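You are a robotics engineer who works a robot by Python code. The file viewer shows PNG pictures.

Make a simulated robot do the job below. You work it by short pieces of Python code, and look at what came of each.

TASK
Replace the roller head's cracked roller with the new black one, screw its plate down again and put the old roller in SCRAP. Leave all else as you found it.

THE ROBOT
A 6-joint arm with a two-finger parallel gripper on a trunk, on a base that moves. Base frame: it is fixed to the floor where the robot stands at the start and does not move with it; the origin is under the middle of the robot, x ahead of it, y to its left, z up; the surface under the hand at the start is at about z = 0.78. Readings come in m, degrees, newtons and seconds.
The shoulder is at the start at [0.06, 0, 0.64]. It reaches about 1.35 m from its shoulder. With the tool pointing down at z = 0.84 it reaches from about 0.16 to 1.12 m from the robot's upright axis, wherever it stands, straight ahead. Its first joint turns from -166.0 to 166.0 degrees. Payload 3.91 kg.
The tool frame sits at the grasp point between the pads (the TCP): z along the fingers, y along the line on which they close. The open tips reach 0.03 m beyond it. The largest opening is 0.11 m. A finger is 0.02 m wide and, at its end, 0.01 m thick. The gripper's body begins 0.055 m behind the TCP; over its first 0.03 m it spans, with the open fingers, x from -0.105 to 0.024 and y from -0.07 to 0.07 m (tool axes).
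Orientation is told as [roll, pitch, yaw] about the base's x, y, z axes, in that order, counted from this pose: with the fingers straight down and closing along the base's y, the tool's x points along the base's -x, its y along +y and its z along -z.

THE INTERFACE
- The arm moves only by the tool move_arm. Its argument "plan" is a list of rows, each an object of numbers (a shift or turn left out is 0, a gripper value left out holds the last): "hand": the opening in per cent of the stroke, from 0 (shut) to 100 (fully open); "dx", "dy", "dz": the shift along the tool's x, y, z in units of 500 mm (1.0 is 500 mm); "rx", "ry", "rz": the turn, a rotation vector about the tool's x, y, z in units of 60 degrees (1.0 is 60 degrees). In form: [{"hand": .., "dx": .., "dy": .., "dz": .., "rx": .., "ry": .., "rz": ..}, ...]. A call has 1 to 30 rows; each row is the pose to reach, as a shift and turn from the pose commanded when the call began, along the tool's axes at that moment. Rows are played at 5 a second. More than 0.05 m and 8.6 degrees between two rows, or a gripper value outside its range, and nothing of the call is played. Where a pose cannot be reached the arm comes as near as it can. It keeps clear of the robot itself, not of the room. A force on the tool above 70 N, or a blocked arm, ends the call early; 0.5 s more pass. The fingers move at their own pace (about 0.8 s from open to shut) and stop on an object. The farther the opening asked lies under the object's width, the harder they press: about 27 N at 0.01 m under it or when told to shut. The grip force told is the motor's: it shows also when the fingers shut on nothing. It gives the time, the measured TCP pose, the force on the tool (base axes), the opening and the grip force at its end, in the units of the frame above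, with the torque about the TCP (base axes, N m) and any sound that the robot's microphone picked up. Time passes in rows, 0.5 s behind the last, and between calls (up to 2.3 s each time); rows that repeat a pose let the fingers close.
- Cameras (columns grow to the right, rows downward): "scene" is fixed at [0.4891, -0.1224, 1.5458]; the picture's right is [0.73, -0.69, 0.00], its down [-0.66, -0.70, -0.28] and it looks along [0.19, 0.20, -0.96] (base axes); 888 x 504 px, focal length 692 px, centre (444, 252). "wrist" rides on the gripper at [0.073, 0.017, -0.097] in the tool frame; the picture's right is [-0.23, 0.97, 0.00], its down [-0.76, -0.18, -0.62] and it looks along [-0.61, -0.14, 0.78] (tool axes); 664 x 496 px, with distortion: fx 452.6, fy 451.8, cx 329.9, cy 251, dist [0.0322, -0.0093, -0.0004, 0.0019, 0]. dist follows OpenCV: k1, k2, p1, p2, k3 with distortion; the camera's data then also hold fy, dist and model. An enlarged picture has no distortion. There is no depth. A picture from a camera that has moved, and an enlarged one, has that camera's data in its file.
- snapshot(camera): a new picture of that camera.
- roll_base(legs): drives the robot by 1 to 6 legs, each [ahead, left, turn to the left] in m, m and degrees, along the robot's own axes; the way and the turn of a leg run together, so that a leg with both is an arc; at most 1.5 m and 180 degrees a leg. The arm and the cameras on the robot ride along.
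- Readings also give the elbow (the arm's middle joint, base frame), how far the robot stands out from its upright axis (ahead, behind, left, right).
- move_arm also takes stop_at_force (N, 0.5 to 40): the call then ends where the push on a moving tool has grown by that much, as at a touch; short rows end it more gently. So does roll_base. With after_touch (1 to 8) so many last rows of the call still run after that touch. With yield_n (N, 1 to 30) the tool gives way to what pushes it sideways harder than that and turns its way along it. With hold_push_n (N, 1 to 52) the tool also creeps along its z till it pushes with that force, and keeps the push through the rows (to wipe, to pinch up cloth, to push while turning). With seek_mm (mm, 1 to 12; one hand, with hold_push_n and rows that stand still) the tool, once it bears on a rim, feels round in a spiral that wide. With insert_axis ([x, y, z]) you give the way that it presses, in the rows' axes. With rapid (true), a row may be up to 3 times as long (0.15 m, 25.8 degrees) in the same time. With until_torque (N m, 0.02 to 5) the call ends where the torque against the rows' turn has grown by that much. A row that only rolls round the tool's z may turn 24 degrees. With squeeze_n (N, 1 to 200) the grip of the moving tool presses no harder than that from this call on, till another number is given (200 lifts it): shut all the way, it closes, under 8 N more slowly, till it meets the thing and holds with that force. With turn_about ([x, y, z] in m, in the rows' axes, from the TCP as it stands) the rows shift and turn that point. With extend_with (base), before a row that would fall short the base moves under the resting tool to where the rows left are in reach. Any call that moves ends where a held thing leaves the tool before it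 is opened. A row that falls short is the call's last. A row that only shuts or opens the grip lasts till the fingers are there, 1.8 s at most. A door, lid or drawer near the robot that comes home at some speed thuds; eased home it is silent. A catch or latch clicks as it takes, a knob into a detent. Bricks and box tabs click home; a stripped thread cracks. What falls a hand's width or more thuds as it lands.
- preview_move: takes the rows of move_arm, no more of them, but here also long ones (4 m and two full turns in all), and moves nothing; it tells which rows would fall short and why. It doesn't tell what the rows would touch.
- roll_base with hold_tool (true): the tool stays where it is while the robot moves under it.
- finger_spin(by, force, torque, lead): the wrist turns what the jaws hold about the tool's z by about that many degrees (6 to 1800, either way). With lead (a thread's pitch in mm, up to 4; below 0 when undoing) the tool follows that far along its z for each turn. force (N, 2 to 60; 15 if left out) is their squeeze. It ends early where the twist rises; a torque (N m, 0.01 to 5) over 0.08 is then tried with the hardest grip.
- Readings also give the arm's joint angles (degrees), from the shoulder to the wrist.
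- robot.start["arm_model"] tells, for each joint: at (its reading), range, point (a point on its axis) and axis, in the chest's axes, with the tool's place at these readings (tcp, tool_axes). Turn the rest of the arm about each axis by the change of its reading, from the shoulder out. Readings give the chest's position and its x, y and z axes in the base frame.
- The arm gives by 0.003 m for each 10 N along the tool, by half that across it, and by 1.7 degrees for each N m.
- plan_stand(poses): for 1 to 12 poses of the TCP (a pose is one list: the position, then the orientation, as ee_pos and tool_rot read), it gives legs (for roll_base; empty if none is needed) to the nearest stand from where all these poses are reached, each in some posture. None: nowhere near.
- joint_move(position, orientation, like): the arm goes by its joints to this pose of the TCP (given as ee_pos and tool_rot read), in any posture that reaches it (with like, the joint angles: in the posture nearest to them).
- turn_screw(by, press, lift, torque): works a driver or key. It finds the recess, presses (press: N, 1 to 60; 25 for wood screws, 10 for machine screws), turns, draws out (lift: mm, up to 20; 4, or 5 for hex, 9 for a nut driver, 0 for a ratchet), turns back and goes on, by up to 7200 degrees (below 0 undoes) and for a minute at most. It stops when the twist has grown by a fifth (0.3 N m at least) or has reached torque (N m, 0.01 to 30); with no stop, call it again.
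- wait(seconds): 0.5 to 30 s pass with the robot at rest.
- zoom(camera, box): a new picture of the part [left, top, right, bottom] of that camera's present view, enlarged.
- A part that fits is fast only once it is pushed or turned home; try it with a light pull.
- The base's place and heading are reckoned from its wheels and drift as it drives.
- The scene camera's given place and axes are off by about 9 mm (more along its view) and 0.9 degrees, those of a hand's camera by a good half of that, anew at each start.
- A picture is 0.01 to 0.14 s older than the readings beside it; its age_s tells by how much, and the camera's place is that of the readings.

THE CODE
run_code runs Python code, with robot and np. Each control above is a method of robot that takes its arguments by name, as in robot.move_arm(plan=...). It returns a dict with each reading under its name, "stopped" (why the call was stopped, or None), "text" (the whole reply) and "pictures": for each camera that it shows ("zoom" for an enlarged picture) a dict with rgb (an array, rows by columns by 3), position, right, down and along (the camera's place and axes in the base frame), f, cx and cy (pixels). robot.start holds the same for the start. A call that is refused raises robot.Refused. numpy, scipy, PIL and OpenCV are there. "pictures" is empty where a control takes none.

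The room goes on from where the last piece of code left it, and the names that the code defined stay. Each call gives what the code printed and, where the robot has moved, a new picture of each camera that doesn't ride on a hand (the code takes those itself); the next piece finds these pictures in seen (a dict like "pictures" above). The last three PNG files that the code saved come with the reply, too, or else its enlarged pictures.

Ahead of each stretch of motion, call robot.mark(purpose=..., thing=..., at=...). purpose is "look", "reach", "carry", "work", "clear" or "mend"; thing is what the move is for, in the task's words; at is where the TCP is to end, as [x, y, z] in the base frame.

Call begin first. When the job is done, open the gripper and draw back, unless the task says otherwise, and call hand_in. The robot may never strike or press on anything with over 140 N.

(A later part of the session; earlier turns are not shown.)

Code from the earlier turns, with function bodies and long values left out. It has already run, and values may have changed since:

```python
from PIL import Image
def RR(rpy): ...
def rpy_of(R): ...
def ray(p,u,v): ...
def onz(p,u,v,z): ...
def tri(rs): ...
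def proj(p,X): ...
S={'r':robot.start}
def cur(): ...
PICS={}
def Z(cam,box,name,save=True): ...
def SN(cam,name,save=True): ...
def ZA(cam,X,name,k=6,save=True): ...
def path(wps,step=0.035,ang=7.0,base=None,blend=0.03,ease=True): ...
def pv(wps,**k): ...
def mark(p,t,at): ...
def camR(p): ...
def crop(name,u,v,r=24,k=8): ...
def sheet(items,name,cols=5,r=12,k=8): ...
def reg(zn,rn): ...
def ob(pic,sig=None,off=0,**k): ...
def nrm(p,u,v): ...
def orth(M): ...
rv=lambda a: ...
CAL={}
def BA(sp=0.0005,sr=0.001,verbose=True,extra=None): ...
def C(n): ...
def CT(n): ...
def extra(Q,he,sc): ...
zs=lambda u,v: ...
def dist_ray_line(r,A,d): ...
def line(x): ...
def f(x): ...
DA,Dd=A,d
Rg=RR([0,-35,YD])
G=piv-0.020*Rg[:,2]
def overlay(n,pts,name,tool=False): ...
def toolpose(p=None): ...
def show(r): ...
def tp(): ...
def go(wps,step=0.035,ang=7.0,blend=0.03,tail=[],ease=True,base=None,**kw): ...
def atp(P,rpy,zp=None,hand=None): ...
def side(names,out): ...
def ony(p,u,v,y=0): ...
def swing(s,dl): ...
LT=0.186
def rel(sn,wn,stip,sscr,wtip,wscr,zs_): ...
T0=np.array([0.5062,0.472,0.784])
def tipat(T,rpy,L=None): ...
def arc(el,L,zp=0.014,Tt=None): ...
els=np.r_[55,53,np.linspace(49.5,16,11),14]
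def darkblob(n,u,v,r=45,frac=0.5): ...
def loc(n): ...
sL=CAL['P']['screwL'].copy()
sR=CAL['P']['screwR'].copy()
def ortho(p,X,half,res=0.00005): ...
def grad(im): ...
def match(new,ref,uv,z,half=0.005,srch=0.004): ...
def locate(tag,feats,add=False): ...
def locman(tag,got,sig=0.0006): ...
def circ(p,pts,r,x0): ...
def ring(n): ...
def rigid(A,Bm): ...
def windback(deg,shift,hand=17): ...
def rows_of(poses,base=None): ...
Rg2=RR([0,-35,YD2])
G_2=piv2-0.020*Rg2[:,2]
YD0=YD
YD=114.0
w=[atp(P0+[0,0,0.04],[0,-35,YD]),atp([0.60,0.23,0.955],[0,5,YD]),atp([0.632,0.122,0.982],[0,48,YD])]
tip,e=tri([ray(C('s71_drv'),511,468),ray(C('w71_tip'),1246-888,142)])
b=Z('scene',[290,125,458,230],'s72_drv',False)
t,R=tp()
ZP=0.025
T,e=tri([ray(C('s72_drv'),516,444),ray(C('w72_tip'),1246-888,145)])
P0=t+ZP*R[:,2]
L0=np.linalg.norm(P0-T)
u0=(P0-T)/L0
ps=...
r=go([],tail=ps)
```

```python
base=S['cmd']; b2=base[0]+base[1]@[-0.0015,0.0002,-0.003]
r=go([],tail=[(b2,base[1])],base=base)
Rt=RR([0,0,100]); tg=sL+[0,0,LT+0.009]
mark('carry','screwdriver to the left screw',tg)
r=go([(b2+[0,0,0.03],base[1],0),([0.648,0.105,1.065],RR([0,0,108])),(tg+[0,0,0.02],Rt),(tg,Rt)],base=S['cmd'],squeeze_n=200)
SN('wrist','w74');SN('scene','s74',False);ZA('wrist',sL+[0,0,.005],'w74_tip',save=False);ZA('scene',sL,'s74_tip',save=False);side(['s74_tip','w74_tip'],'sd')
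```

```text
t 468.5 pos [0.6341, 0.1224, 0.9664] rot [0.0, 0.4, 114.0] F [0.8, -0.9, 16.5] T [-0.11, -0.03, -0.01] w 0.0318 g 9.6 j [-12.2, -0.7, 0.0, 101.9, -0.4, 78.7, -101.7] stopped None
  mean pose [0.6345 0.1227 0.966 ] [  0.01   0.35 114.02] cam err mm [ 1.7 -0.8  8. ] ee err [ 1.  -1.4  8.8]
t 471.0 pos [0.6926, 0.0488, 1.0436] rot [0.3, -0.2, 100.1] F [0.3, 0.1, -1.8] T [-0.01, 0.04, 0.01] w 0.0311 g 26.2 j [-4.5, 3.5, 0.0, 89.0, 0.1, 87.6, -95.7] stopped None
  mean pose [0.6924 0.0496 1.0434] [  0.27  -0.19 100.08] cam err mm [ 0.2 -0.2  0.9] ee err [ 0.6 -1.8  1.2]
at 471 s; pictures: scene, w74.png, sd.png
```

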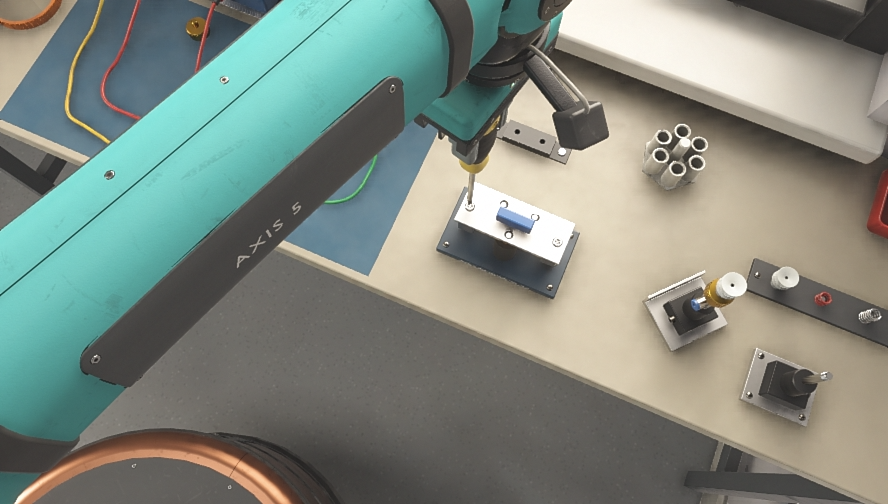

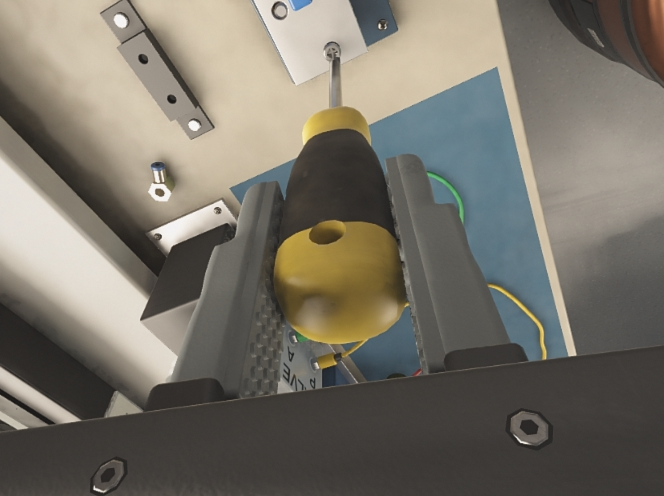

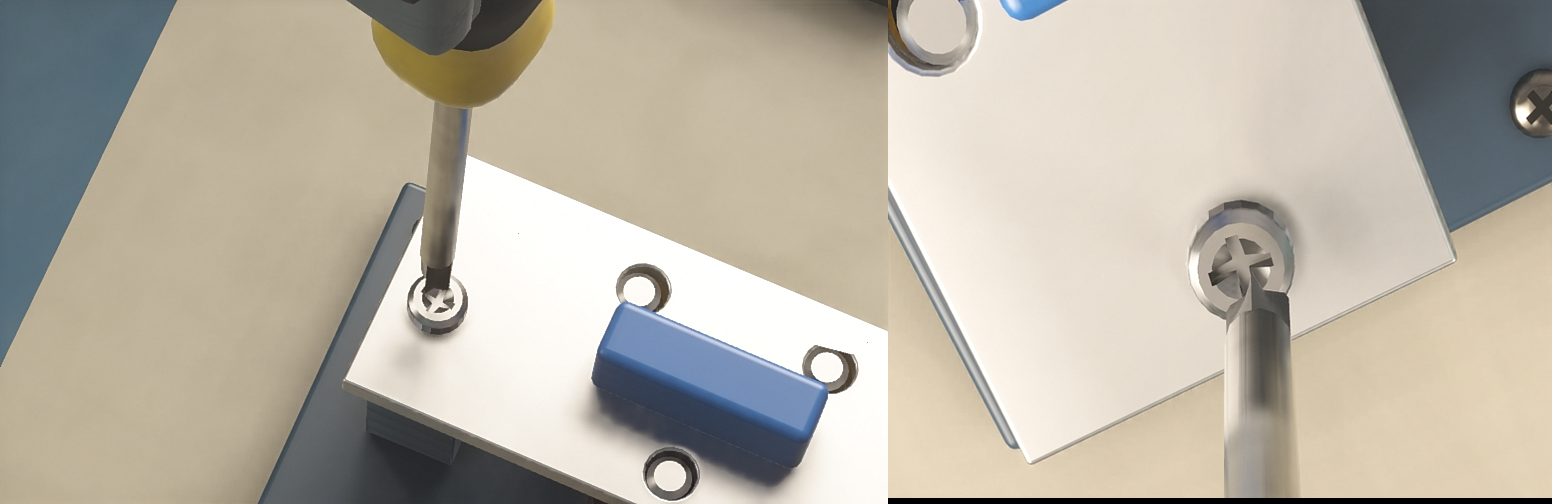

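```python
rel('s74_tip','w74_tip',(438,282),(438,302),(1257-888,301),(1241-888,268),0.8485)
print('tip tool',onz(CT('w74_tip'),1257-888,301,0.183))
o=(onz(C('s74_tip'),438,282,0.8605)-onz(C('s74_tip'),438,302,0.8485)+onz(C('w74_tip'),369,301,0.8605)-onz(C('w74_tip'),353,268,0.8485))/2
t,R=tp(); tgL=t+[-o[0],-o[1],-0.004]
mark('work','left screw',tgL)
r=go([],tail=[(tgL,R)],base=(t,R))
r=robot.turn_screw(by=540,press=14,lift=4); show(r)
SN('wrist','w75');SN('scene','s75',False);ZA('wrist',sL+[0,0,.005],'w75_tip',save=False);ZA('scene',sL,'s75_tip',save=False);side(['s75_tip','w75_tip'],'sd')
```

```text
0.008 scene [0.3 0.8 8. ] wrist [-1.5  1.   8. ]
0.011 scene [-0.6  0.  11. ] wrist [-1.5  0.2 11. ]
0.014 scene [-1.5 -0.7 14. ] wrist [-1.4 -0.7 14. ]
0.017 scene [-2.4 -1.4 17. ] wrist [-1.4 -1.5 17. ]
screw by wrist [0.6925 0.0522 0.8485]
tip tool [-0.0014  0.0001  0.183 ]
t 471.7 pos [0.6935, 0.0505, 1.0381] rot [0.3, -0.2, 100.2] F [0.7, 0.3, -1.1] T [0.0, -0.02, -0.02] w 0.0311 g 25.8 j [-4.6, 3.6, 0.0, 89.3, 0.1, 87.2, -95.6] stopped None
  mean pose [0.6929 0.0509 1.0391] [  0.33  -0.17 100.17] cam err mm [-1.2  1.5  0.6] ee err [-0.1  0.8 -1.3]
t 495.4 pos [0.6952, 0.0505, 1.0312] rot [-0.6, 1.1, -41.8] F [0.5, -0.4, 0.8] T [0.0, -0.11, -0.01] w 0.031 g 26.0 j [-4.4, 4.1, 0.0, 89.5, 0.4, 87.5, 46.0] stopped the grip bears no more twist
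   {'turned': 68.0}
at 495 s; pictures: scene, w75.png, sd.png
```

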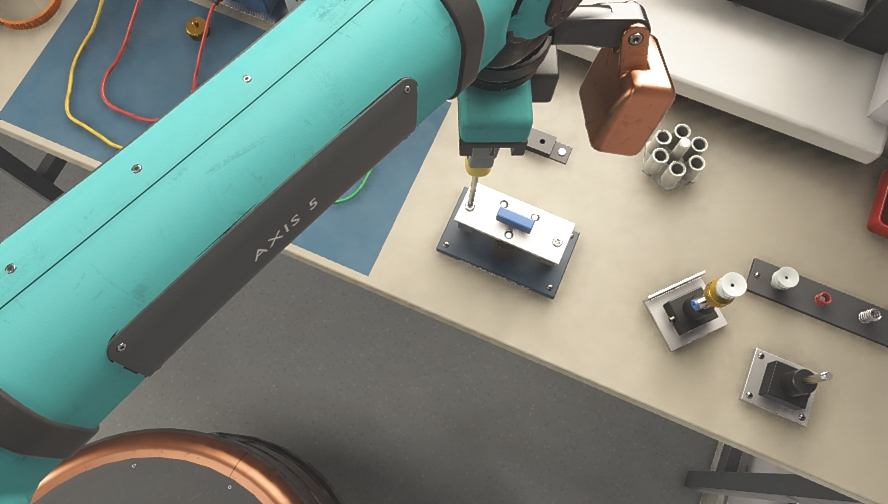

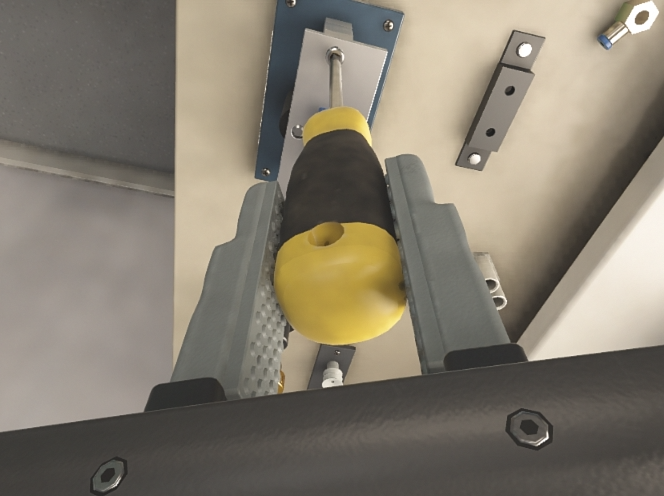

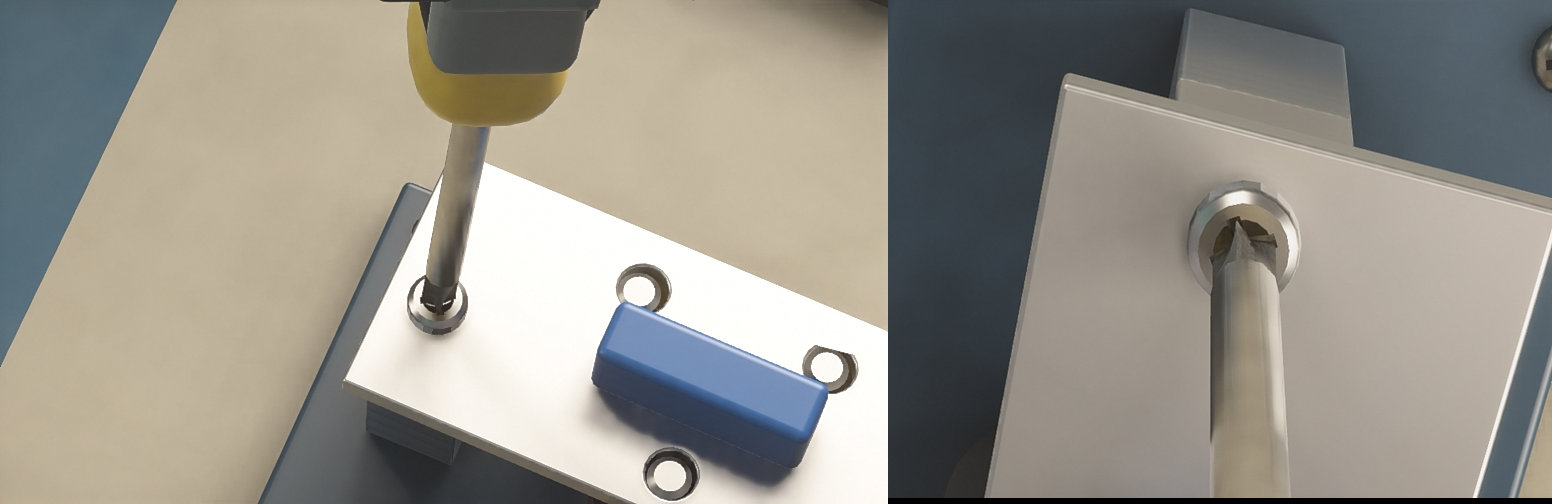

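```python
print(r['text'][-200:])
rows=[dict(rz=0.0)]*3+[dict(rz=a/60) for a in np.arange(2,23,2)]+[dict(rz=22/60)]*2
r=robot.move_arm(plan=rows,hold_push_n=16,until_torque=0.5,turn_about=[-0.0012,0,0.184]); show(r)
SN('wrist','w76');ZA('wrist',sL+[0,0,.005],'w76_tip',save=False);side(['w75_tip','w76_tip'],'sd')
```

```text
2, 0.305, 0.305, 0.305]
chest position: [0.0632, 0.0014, 0.6395]
chest axes: [[1.0, -0.0001, -0.0033], [0.0001, 1.0, -0.0002], [0.0033, 0.0002, 1.0]]
turned: 68.0
stopped: the grip bears no more twist
t 497.1 pos [0.6941, 0.0509, 1.0309] rot [-0.5, 0.8, -43.6] F [0.5, 0.2, 1.9] T [0.02, -0.02, 0.03] w 0.031 g 25.8 j [-4.5, 3.9, 0.0, 89.8, 0.4, 87.1, 48.0] stopped stopped in row 7: the torque grew by the amount asked; the commanded pose is now the measured one
   {'stopped in row 7': 'the torque grew by the amount asked; the commanded pose is now the measured one'}
at 497 s; pictures: scene, w76.png, sd.png
```

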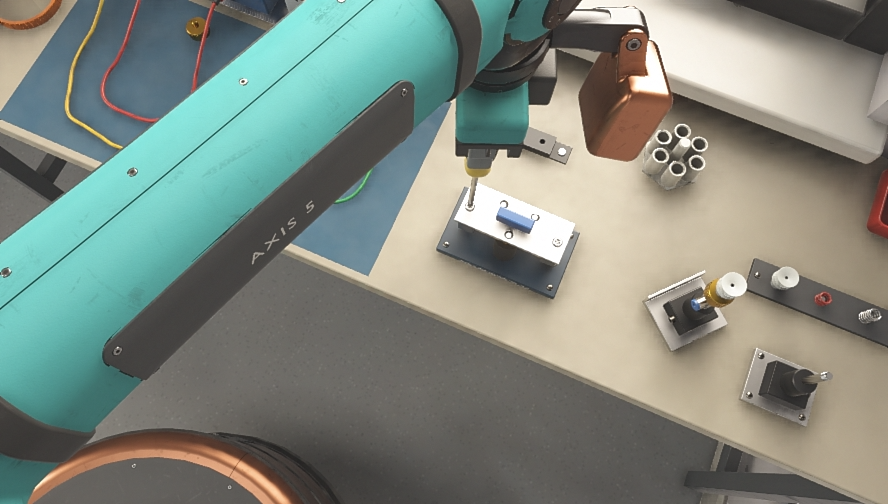

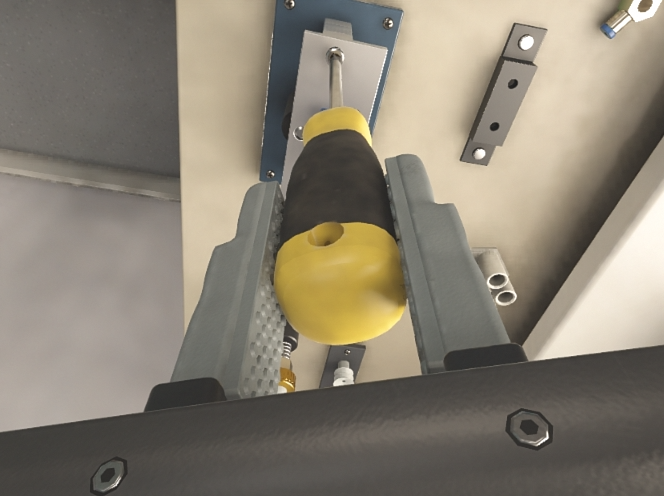

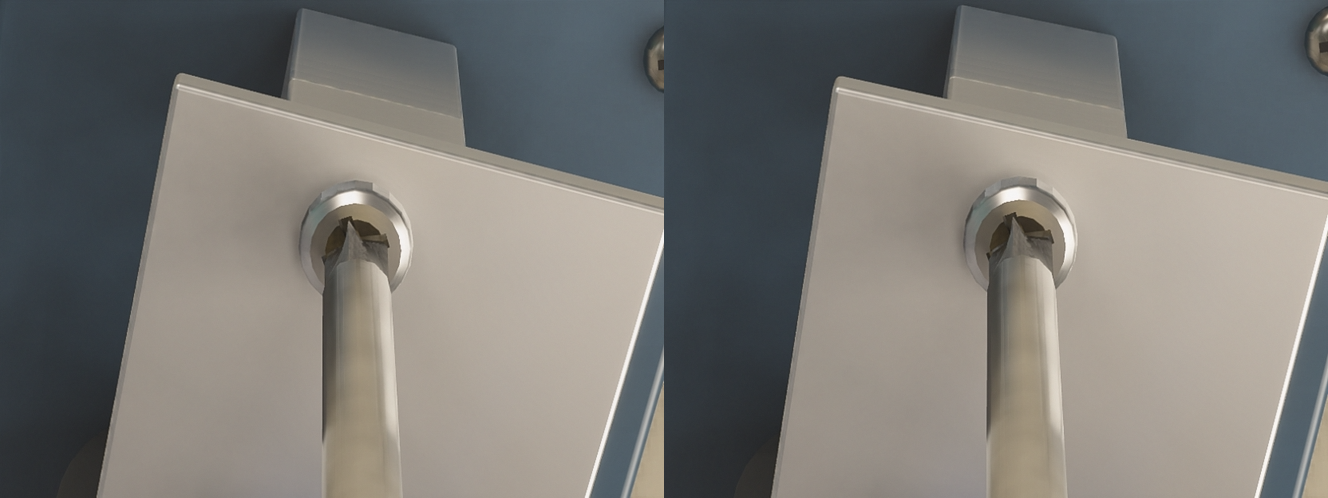

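```python
t,R=tp(); Rt2=RR([0,0,45]); tg=sR+[0,0,LT+0.007]-Rt2@[-0.0012,0,0]
mark('carry','screwdriver to the right screw',tg)
r=go([(t+[0,0,0.012],R),(t+[0,0,0.04],RR([0,0,-32])),(tg+[0,0,0.03],RR([0,0,38])),(tg,Rt2)],ang=8.3,blend=0.012,step=0.03)
SN('wrist','w77');SN('scene','s77',False);ZA('wrist',sR+[0,0,.005],'w77_tip',save=False);ZA('scene',sR,'s77_tip',save=False);side(['s77_tip','w77_tip'],'sd')
```

```text
t 500.4 pos [0.7311, -0.0426, 1.0388] rot [0.0, -0.3, 45.3] F [1.1, -0.1, -1.5] T [-0.02, -0.02, -0.02] w 0.031 g 25.8 j [3.7, 7.0, 0.0, 85.1, 0.2, 87.4, -49.0] stopped None
  mean pose [ 0.7311 -0.0429  1.0394] [-0.04 -0.27 45.31] cam err mm [-0.  -1.1 -0.4] ee err [-0.  -0.4 -1.5]
at 500 s; pictures: scene, w77.png, sd.png
```

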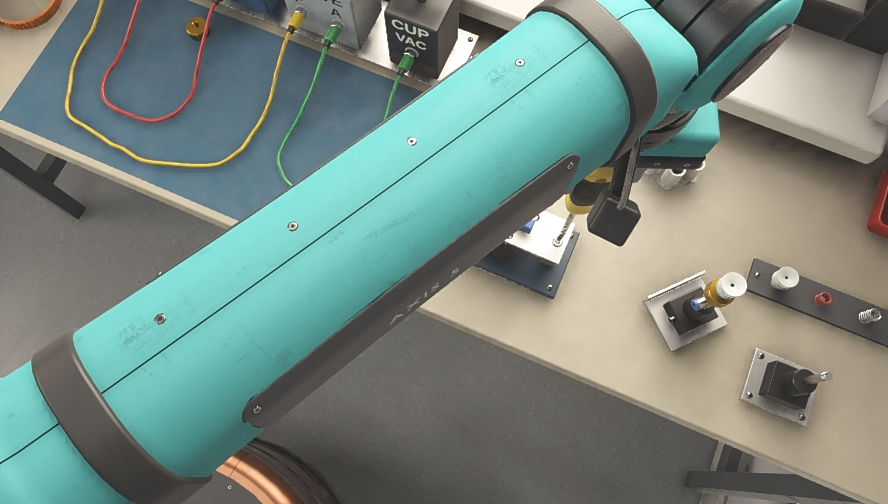

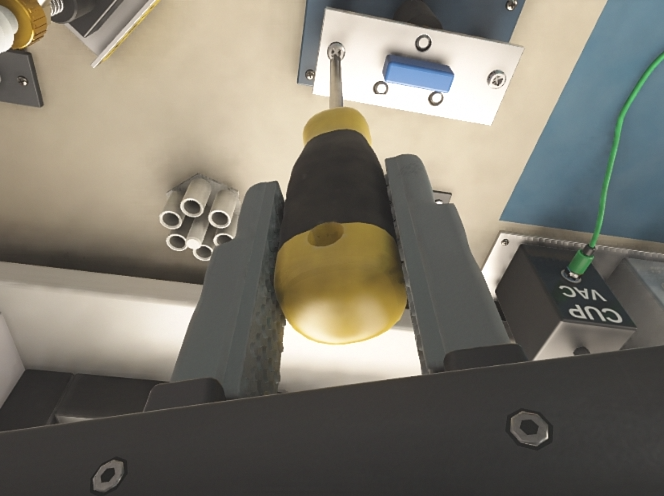

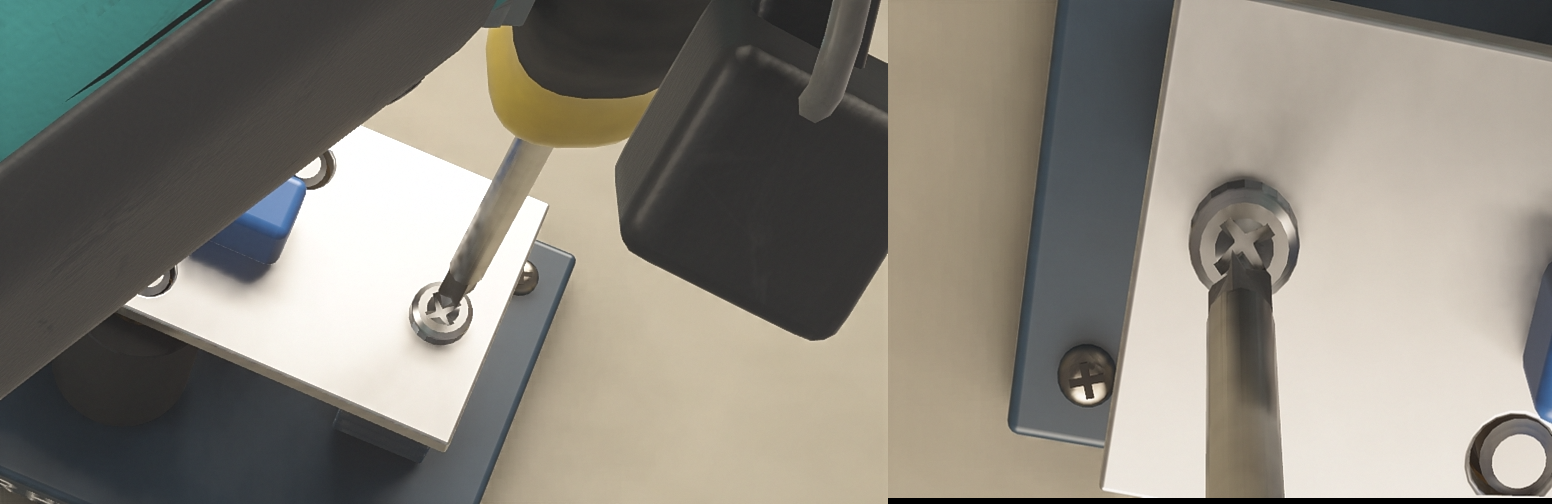

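```python
rel('s77_tip','w77_tip',(451,296),(443,310),(1240-888,282),(1244-888,248),0.8485)
mark('work','right screw',tg+[0,0,-0.009])
r=robot.turn_screw(by=540,press=14,lift=4); show(r)
SN('wrist','w78');SN('scene','s78',False);ZA('wrist',sR+[0,0,.005],'w78_tip',save=False);ZA('scene',sR,'s78_tip',save=False);side(['s78_tip','w78_tip'],'sd')
```

```text
0.008 scene [ 0.1 -0.   8. ] wrist [1.  0.1 8. ]
0.011 scene [-1.  -0.4 11. ] wrist [ 0.3 -0.4 11. ]
0.014 scene [-2.1 -0.7 14. ] wrist [-0.4 -0.8 14. ]
0.017 scene [-3.1 -1.  17. ] wrist [-1.  -1.3 17. ]
screw by wrist [ 0.7318 -0.0415  0.8485]
t 524.8 pos [0.7309, -0.0413, 1.032] rot [-0.1, 1.0, -92.1] F [0.4, 0.5, -1.4] T [0.01, -0.11, -0.03] w 0.031 g 25.7 j [3.9, 7.2, 0.0, 85.8, 0.9, 87.0, 88.2] stopped the grip bears no more twist
   {'turned': 58.0}
at 525 s; pictures: scene, w78.png, sd.png
```

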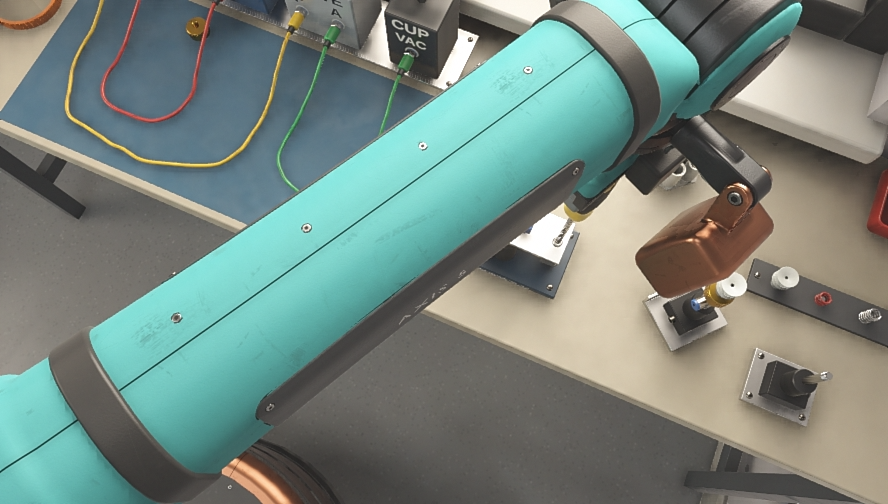

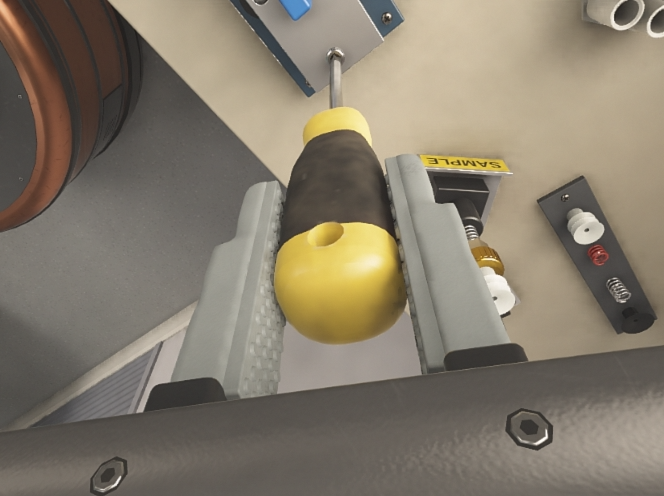

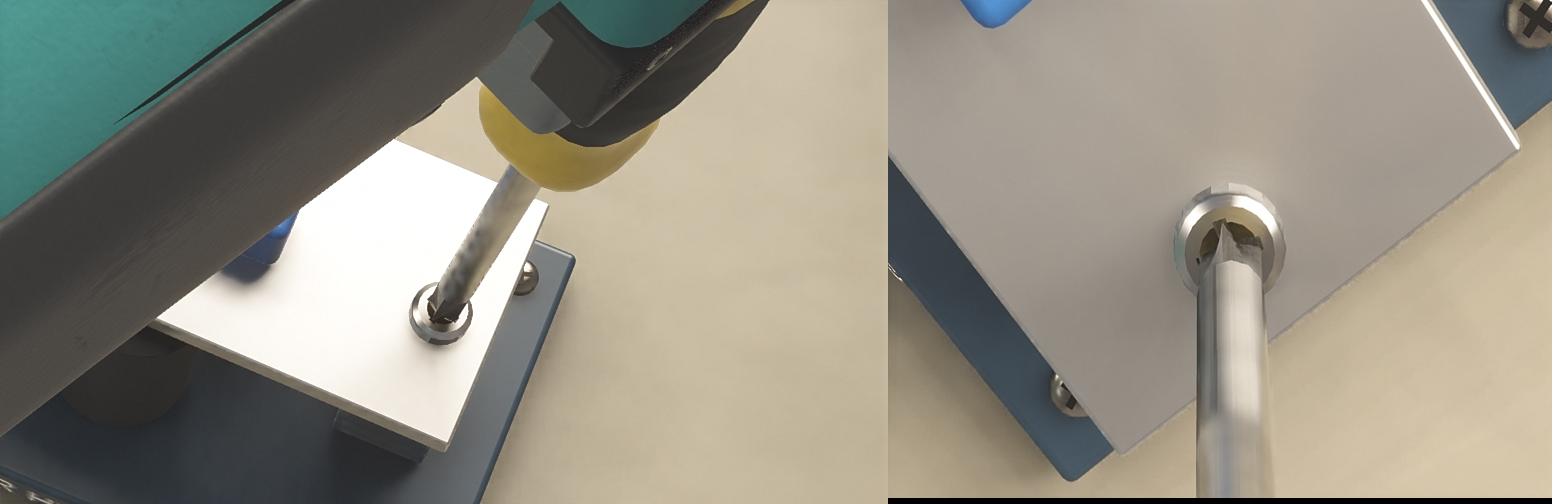

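```python
rows=[dict(rz=0.0)]*3+[dict(rz=a/60) for a in np.arange(2,23,2)]
r=robot.move_arm(plan=rows,hold_push_n=16,until_torque=0.5,turn_about=[-0.0012,0,0.184]); show(r)
SN('wrist','w79',False);ZA('wrist',sR+[0,0,.005],'w79_tip',save=False);side(['w78_tip','w79_tip'],'sd')
```

```text
t 526.6 pos [0.7312, -0.0416, 1.032] rot [-0.2, 1.1, -94.3] F [0.2, -0.6, 0.6] T [0.01, 0.03, 0.04] w 0.031 g 26.0 j [3.9, 7.3, 0.0, 85.7, 1.1, 87.0, 90.3] stopped stopped in row 7: the torque grew by the amount asked; the commanded pose is now the measured one
   {'stopped in row 7': 'the torque grew by the amount asked; the commanded pose is now the measured one'}
at 527 s; pictures: scene, sd.png
```

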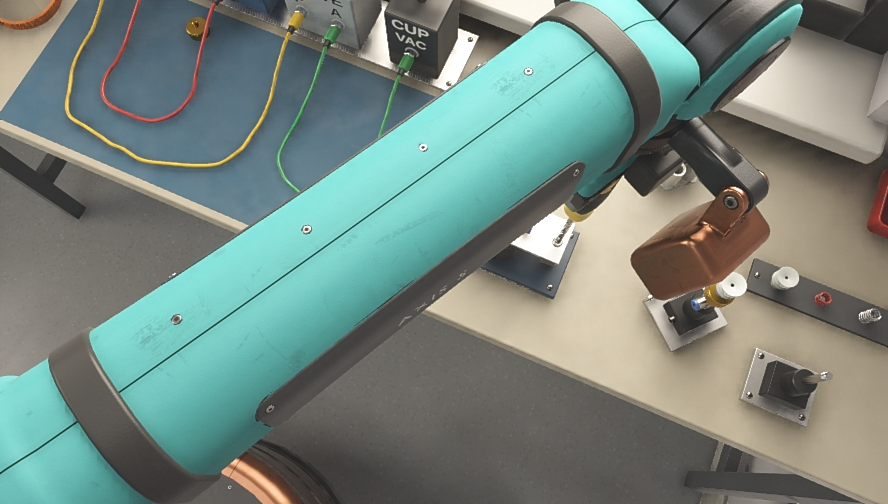

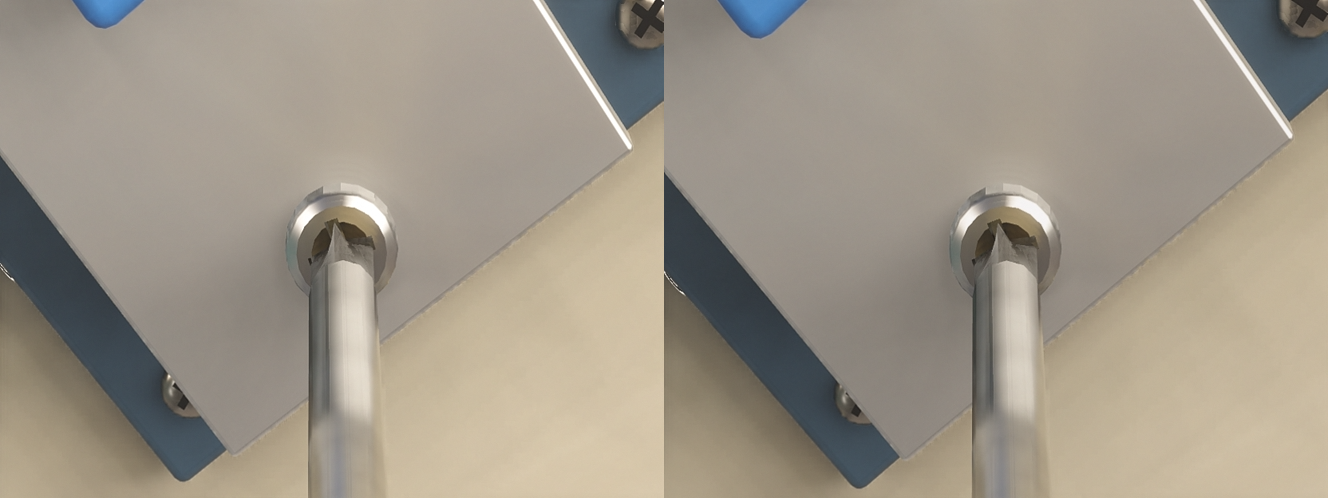

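```python
YD=YD0; t,R=tp()
w=[(t+[0,0,0.012],R),(t+[0,0,0.045],RR([0,0,-84])),tipat([0.66,0.11,0.89],[0,0,10]),tipat(T0+[0.008,-0.02,0.03],[0,-35,YD]),tipat(T0,[0,-35,YD])]
ps=path(w,0.035,9.5,(t,R),0.012); print(len(ps),min((p[0]+LT*p[1][:,2])[2] for p in ps[:-1]),robot.preview_move(plan=rows_of(ps,(t,R)))['text'])
print(np.array([p[0]+LT*p[1][:,2] for p in ps])[::2])
mark('carry','screwdriver back to its place',G)
r=go([],tail=ps,base=(t,R),rapid=True)
SN('wrist','w80');SN('scene','s80',False);Z('scene',[430,175,590,300],'s80_head',False);side(['s1_head','s80_head'],'sd')
```

```text
25 0.798030695535078 every row is in reach
[[ 0.7305 -0.0392  0.862 ]
 [ 0.7236 -0.0264  0.8904]
 [ 0.7095  0.004   0.8903]
 [ 0.6953  0.0344  0.8902]
 [ 0.6811  0.0647  0.8901]
 [ 0.667   0.0951  0.89  ]
 [ 0.6555  0.1422  0.8806]
 [ 0.6415  0.2069  0.8642]
 [ 0.6206  0.2714  0.8502]
 [ 0.5931  0.3333  0.8381]
 [ 0.5599  0.3907  0.8271]
 [ 0.5226  0.4419  0.8164]
 [ 0.5062  0.472   0.784 ]]
t 532.0 pos [0.5472, 0.374, 0.9345] rot [-0.3, -34.8, 113.2] F [0.1, 0.0, -1.0] T [-0.05, -0.04, -0.03] w 0.0315 g 26.0 j [-26.5, 1.0, 0.0, 107.1, 36.6, 72.9, -98.1] stopped None
  mean pose [0.5469 0.3737 0.9343] [ -0.26 -34.86 113.16] cam err mm [-1.6 -0.5 -2.2] ee err [-1.   0.1 -1.9]
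at 532 s; pictures: scene, w80.png, sd.png
```

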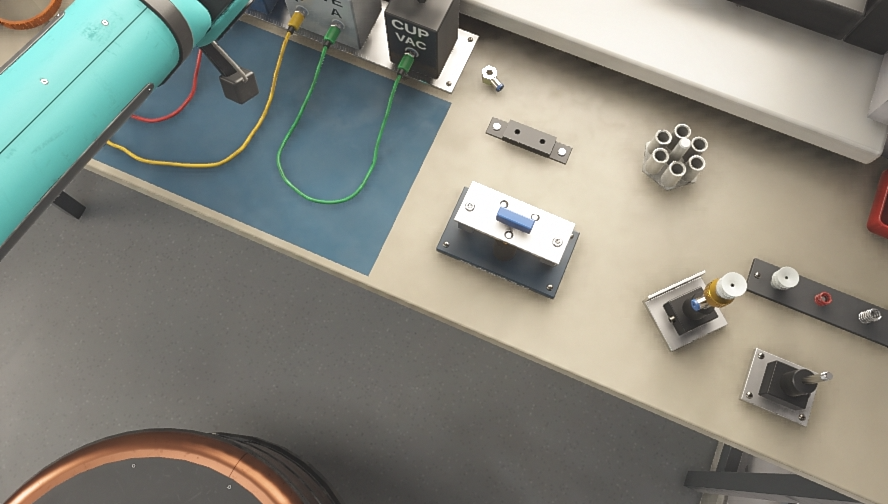

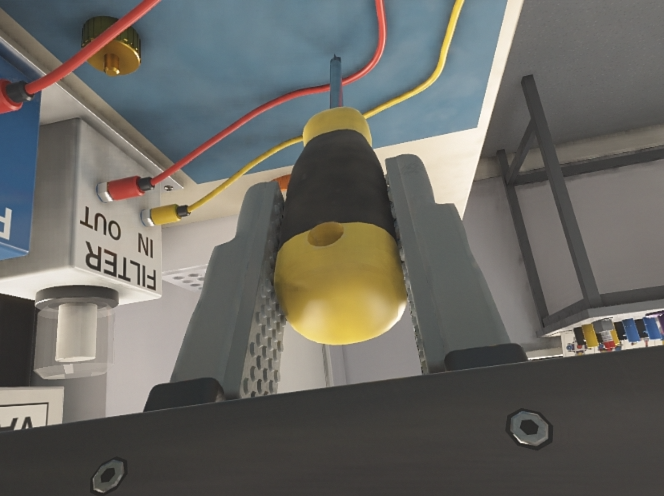

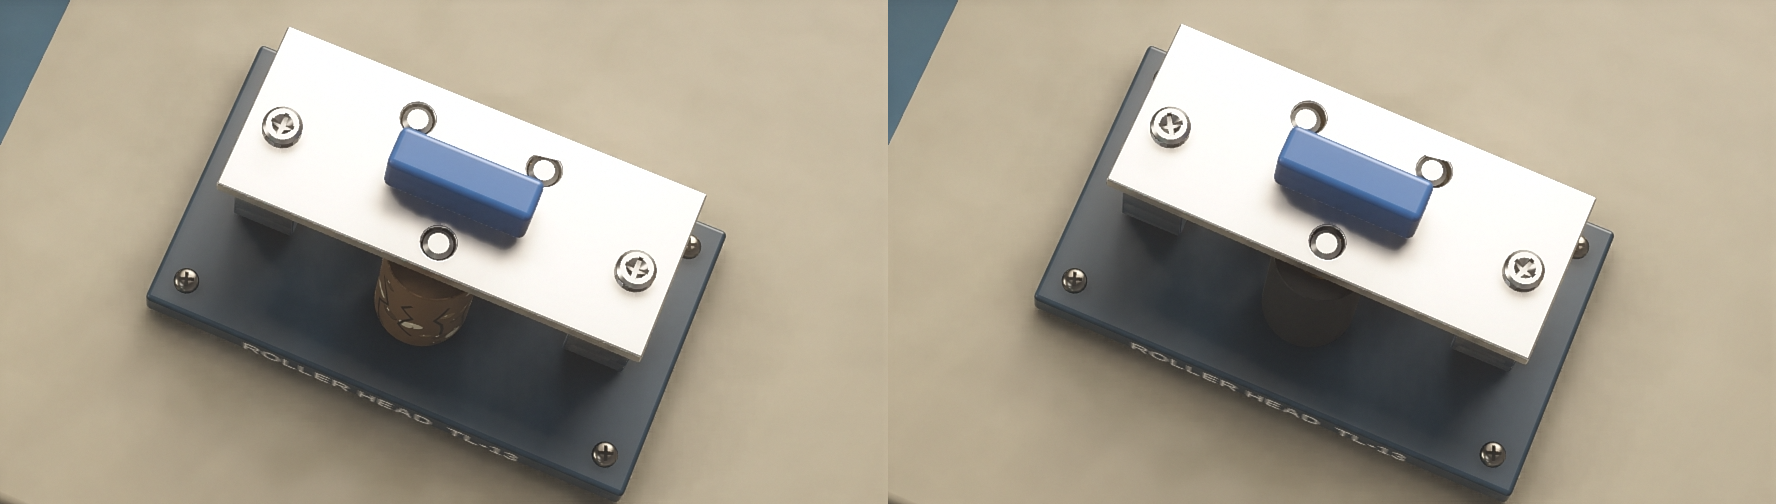

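```python
ps=[arc(e,0.173+0.002*(55-e)/41) for e in els]
r=go([],tail=ps,squeeze_n=8)
r=go([(G+[-0.0015,0.002,0.0],Rg)],step=0.005,stop_at_force=4)
SN('wrist','w81',False)
t,R=tp()
mark('clear','screwdriver',[0.60,0.20,0.98])
r=go([],tail=[(t,R,32),(t,R,36),(t,R,44)],base=(t,R))
SN('wrist','w82',False);side(['w81','w82'],'sd')
```

```text
t 535.3 pos [0.5769, 0.3094, 0.8355] rot [-0.3, -35.1, 113.7] F [-0.1, 0.7, -0.1] T [0.15, 0.05, -0.02] w 0.032 g 9.6 j [-19.6, 4.5, 0.0, 114.1, 38.0, 68.8, -110.6] stopped None
  mean pose [0.577  0.3092 0.8357] [ -0.22 -35.12 113.65] cam err mm [0.8 0.4 1.6] ee err [0.6 0.9 1.2]
t 537.2 pos [0.5816, 0.2935, 0.8142] rot [0.5, -35.2, 112.8] F [-0.1, 0.7, 1.1] T [0.09, 0.01, -0.03] w 0.032 g 9.6 j [-18.1, 5.5, 0.0, 115.5, 38.2, 67.9, -112.5] stopped None
  mean pose [0.5818 0.2936 0.8139] [  0.48 -35.15 112.77] cam err mm [ 0.2 -0.6 -0.4] ee err [-0.2 -0.9  0.1]
t 538.3 pos [0.5811, 0.2939, 0.8142] rot [0.3, -34.7, 112.9] F [0.4, 0.5, -0.2] T [0.01, -0.02, -0.03] w 0.049 g 0.1 j [-18.3, 5.4, 0.0, 115.5, 37.7, 67.6, -112.2] stopped None
   {'mean force': [-0.15, -0.04, -0.02]}
  mean pose [0.5812 0.2944 0.8135] [  0.3  -34.67 112.86] cam err mm [-0.5  1.2 -1.1] ee err [-0.7  0.3  0.3]
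at 538 s; pictures: scene, sd.png
```

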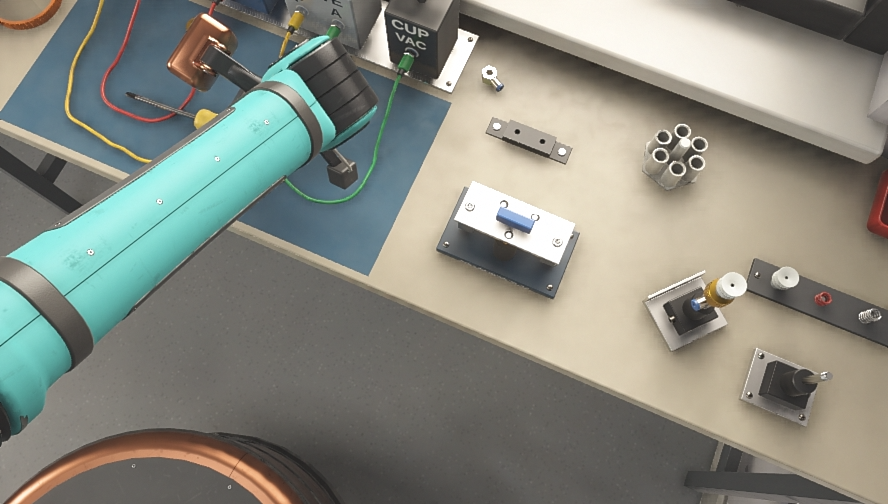

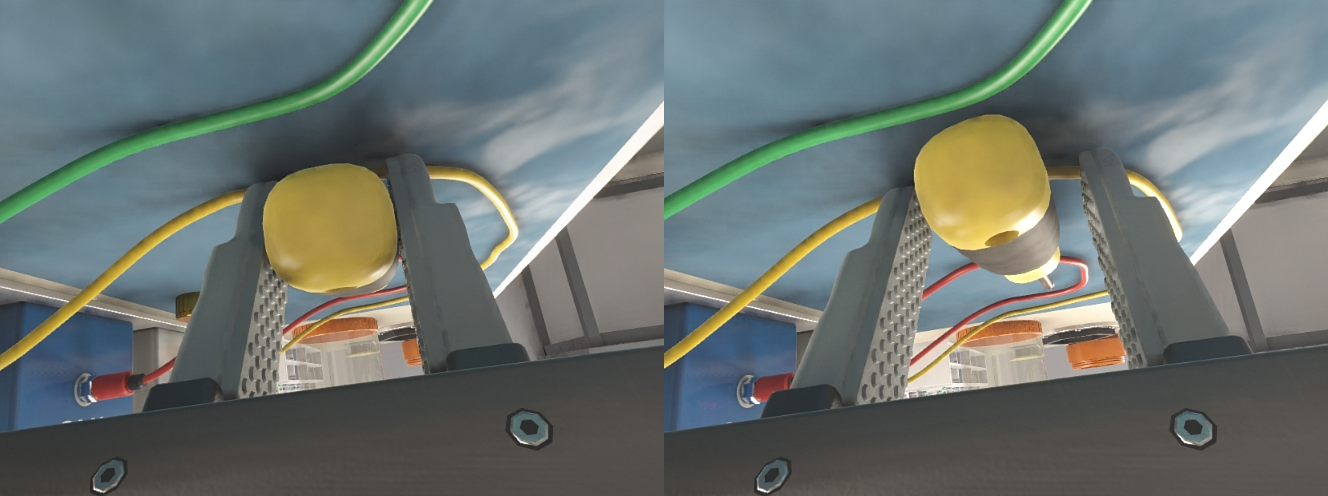

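```python
t,R=tp()
r=go([(t-0.035*R[:,2]+[0,0,0.025],R,55),([0.60,0.20,0.98],RR([0,-10,YD]),100)],squeeze_n=200)
SN('wrist','w83');SN('scene','s83',False)
overlay('w83',[DA+s*Dd for s in (-0.0135,0.091,0.188)]+[CAL['P']['dhole']],'ov')
a=PICS['s1']['rgb'].astype(float);b=PICS['s83']['rgb'].astype(float);Image.fromarray(((a+b)/2).astype('u1')).save('blend.png')
```

```text
t 540.2 pos [0.6002, 0.1994, 0.9807] rot [0.1, -10.3, 113.2] F [-0.4, -0.5, -0.1] T [0.03, 0.02, 0.04] w 0.1099 g 0.1 j [-16.6, -1.6, 0.0, 101.6, 10.3, 81.2, -98.3] stopped None
  mean pose [0.6007 0.1992 0.9802] [  0.1  -10.29 113.19] cam err mm [ 1.2 -1.  -0.3] ee err [ 0.2 -0.6  0.7]
at 540 s; pictures: scene, w83.png, ov.png, blend.png
```

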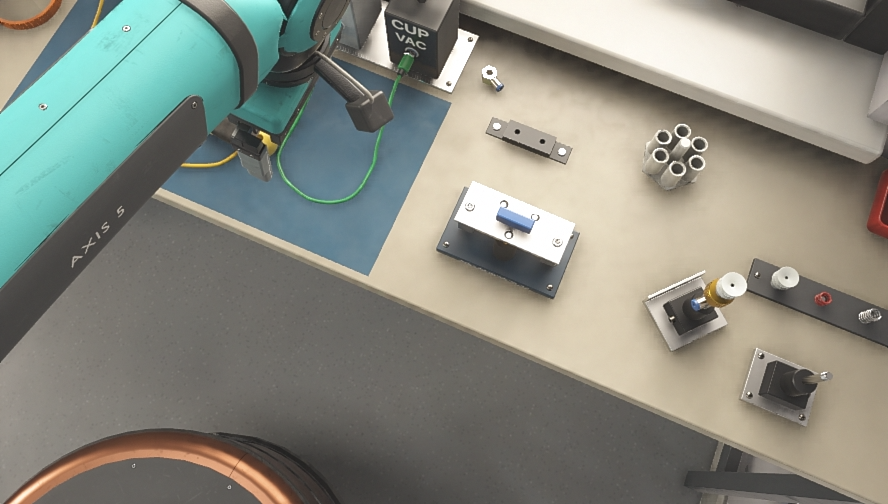

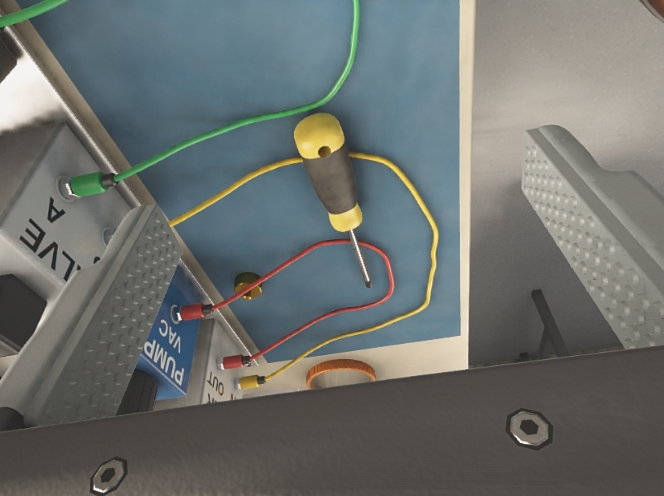

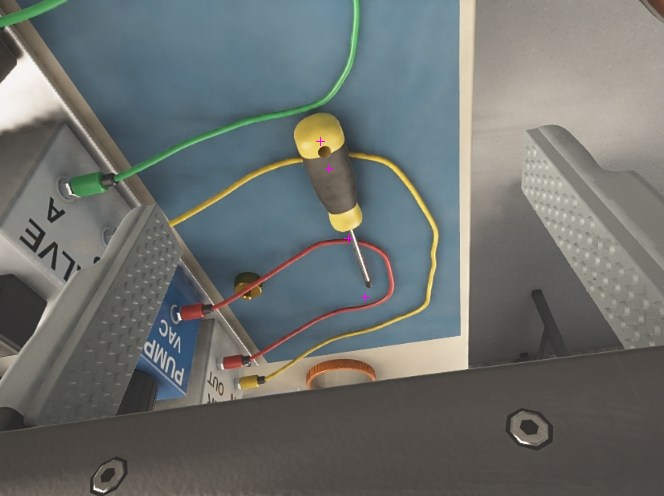

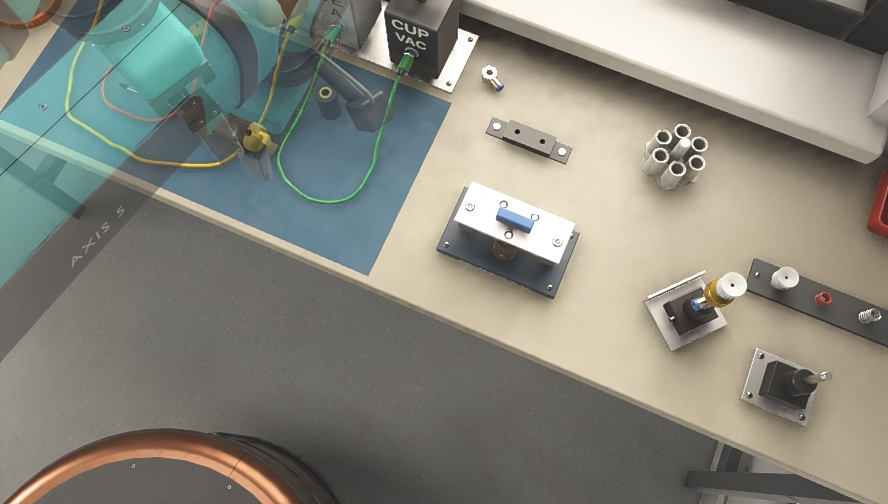

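Request:
hand_in()

```text
Handed in.
```

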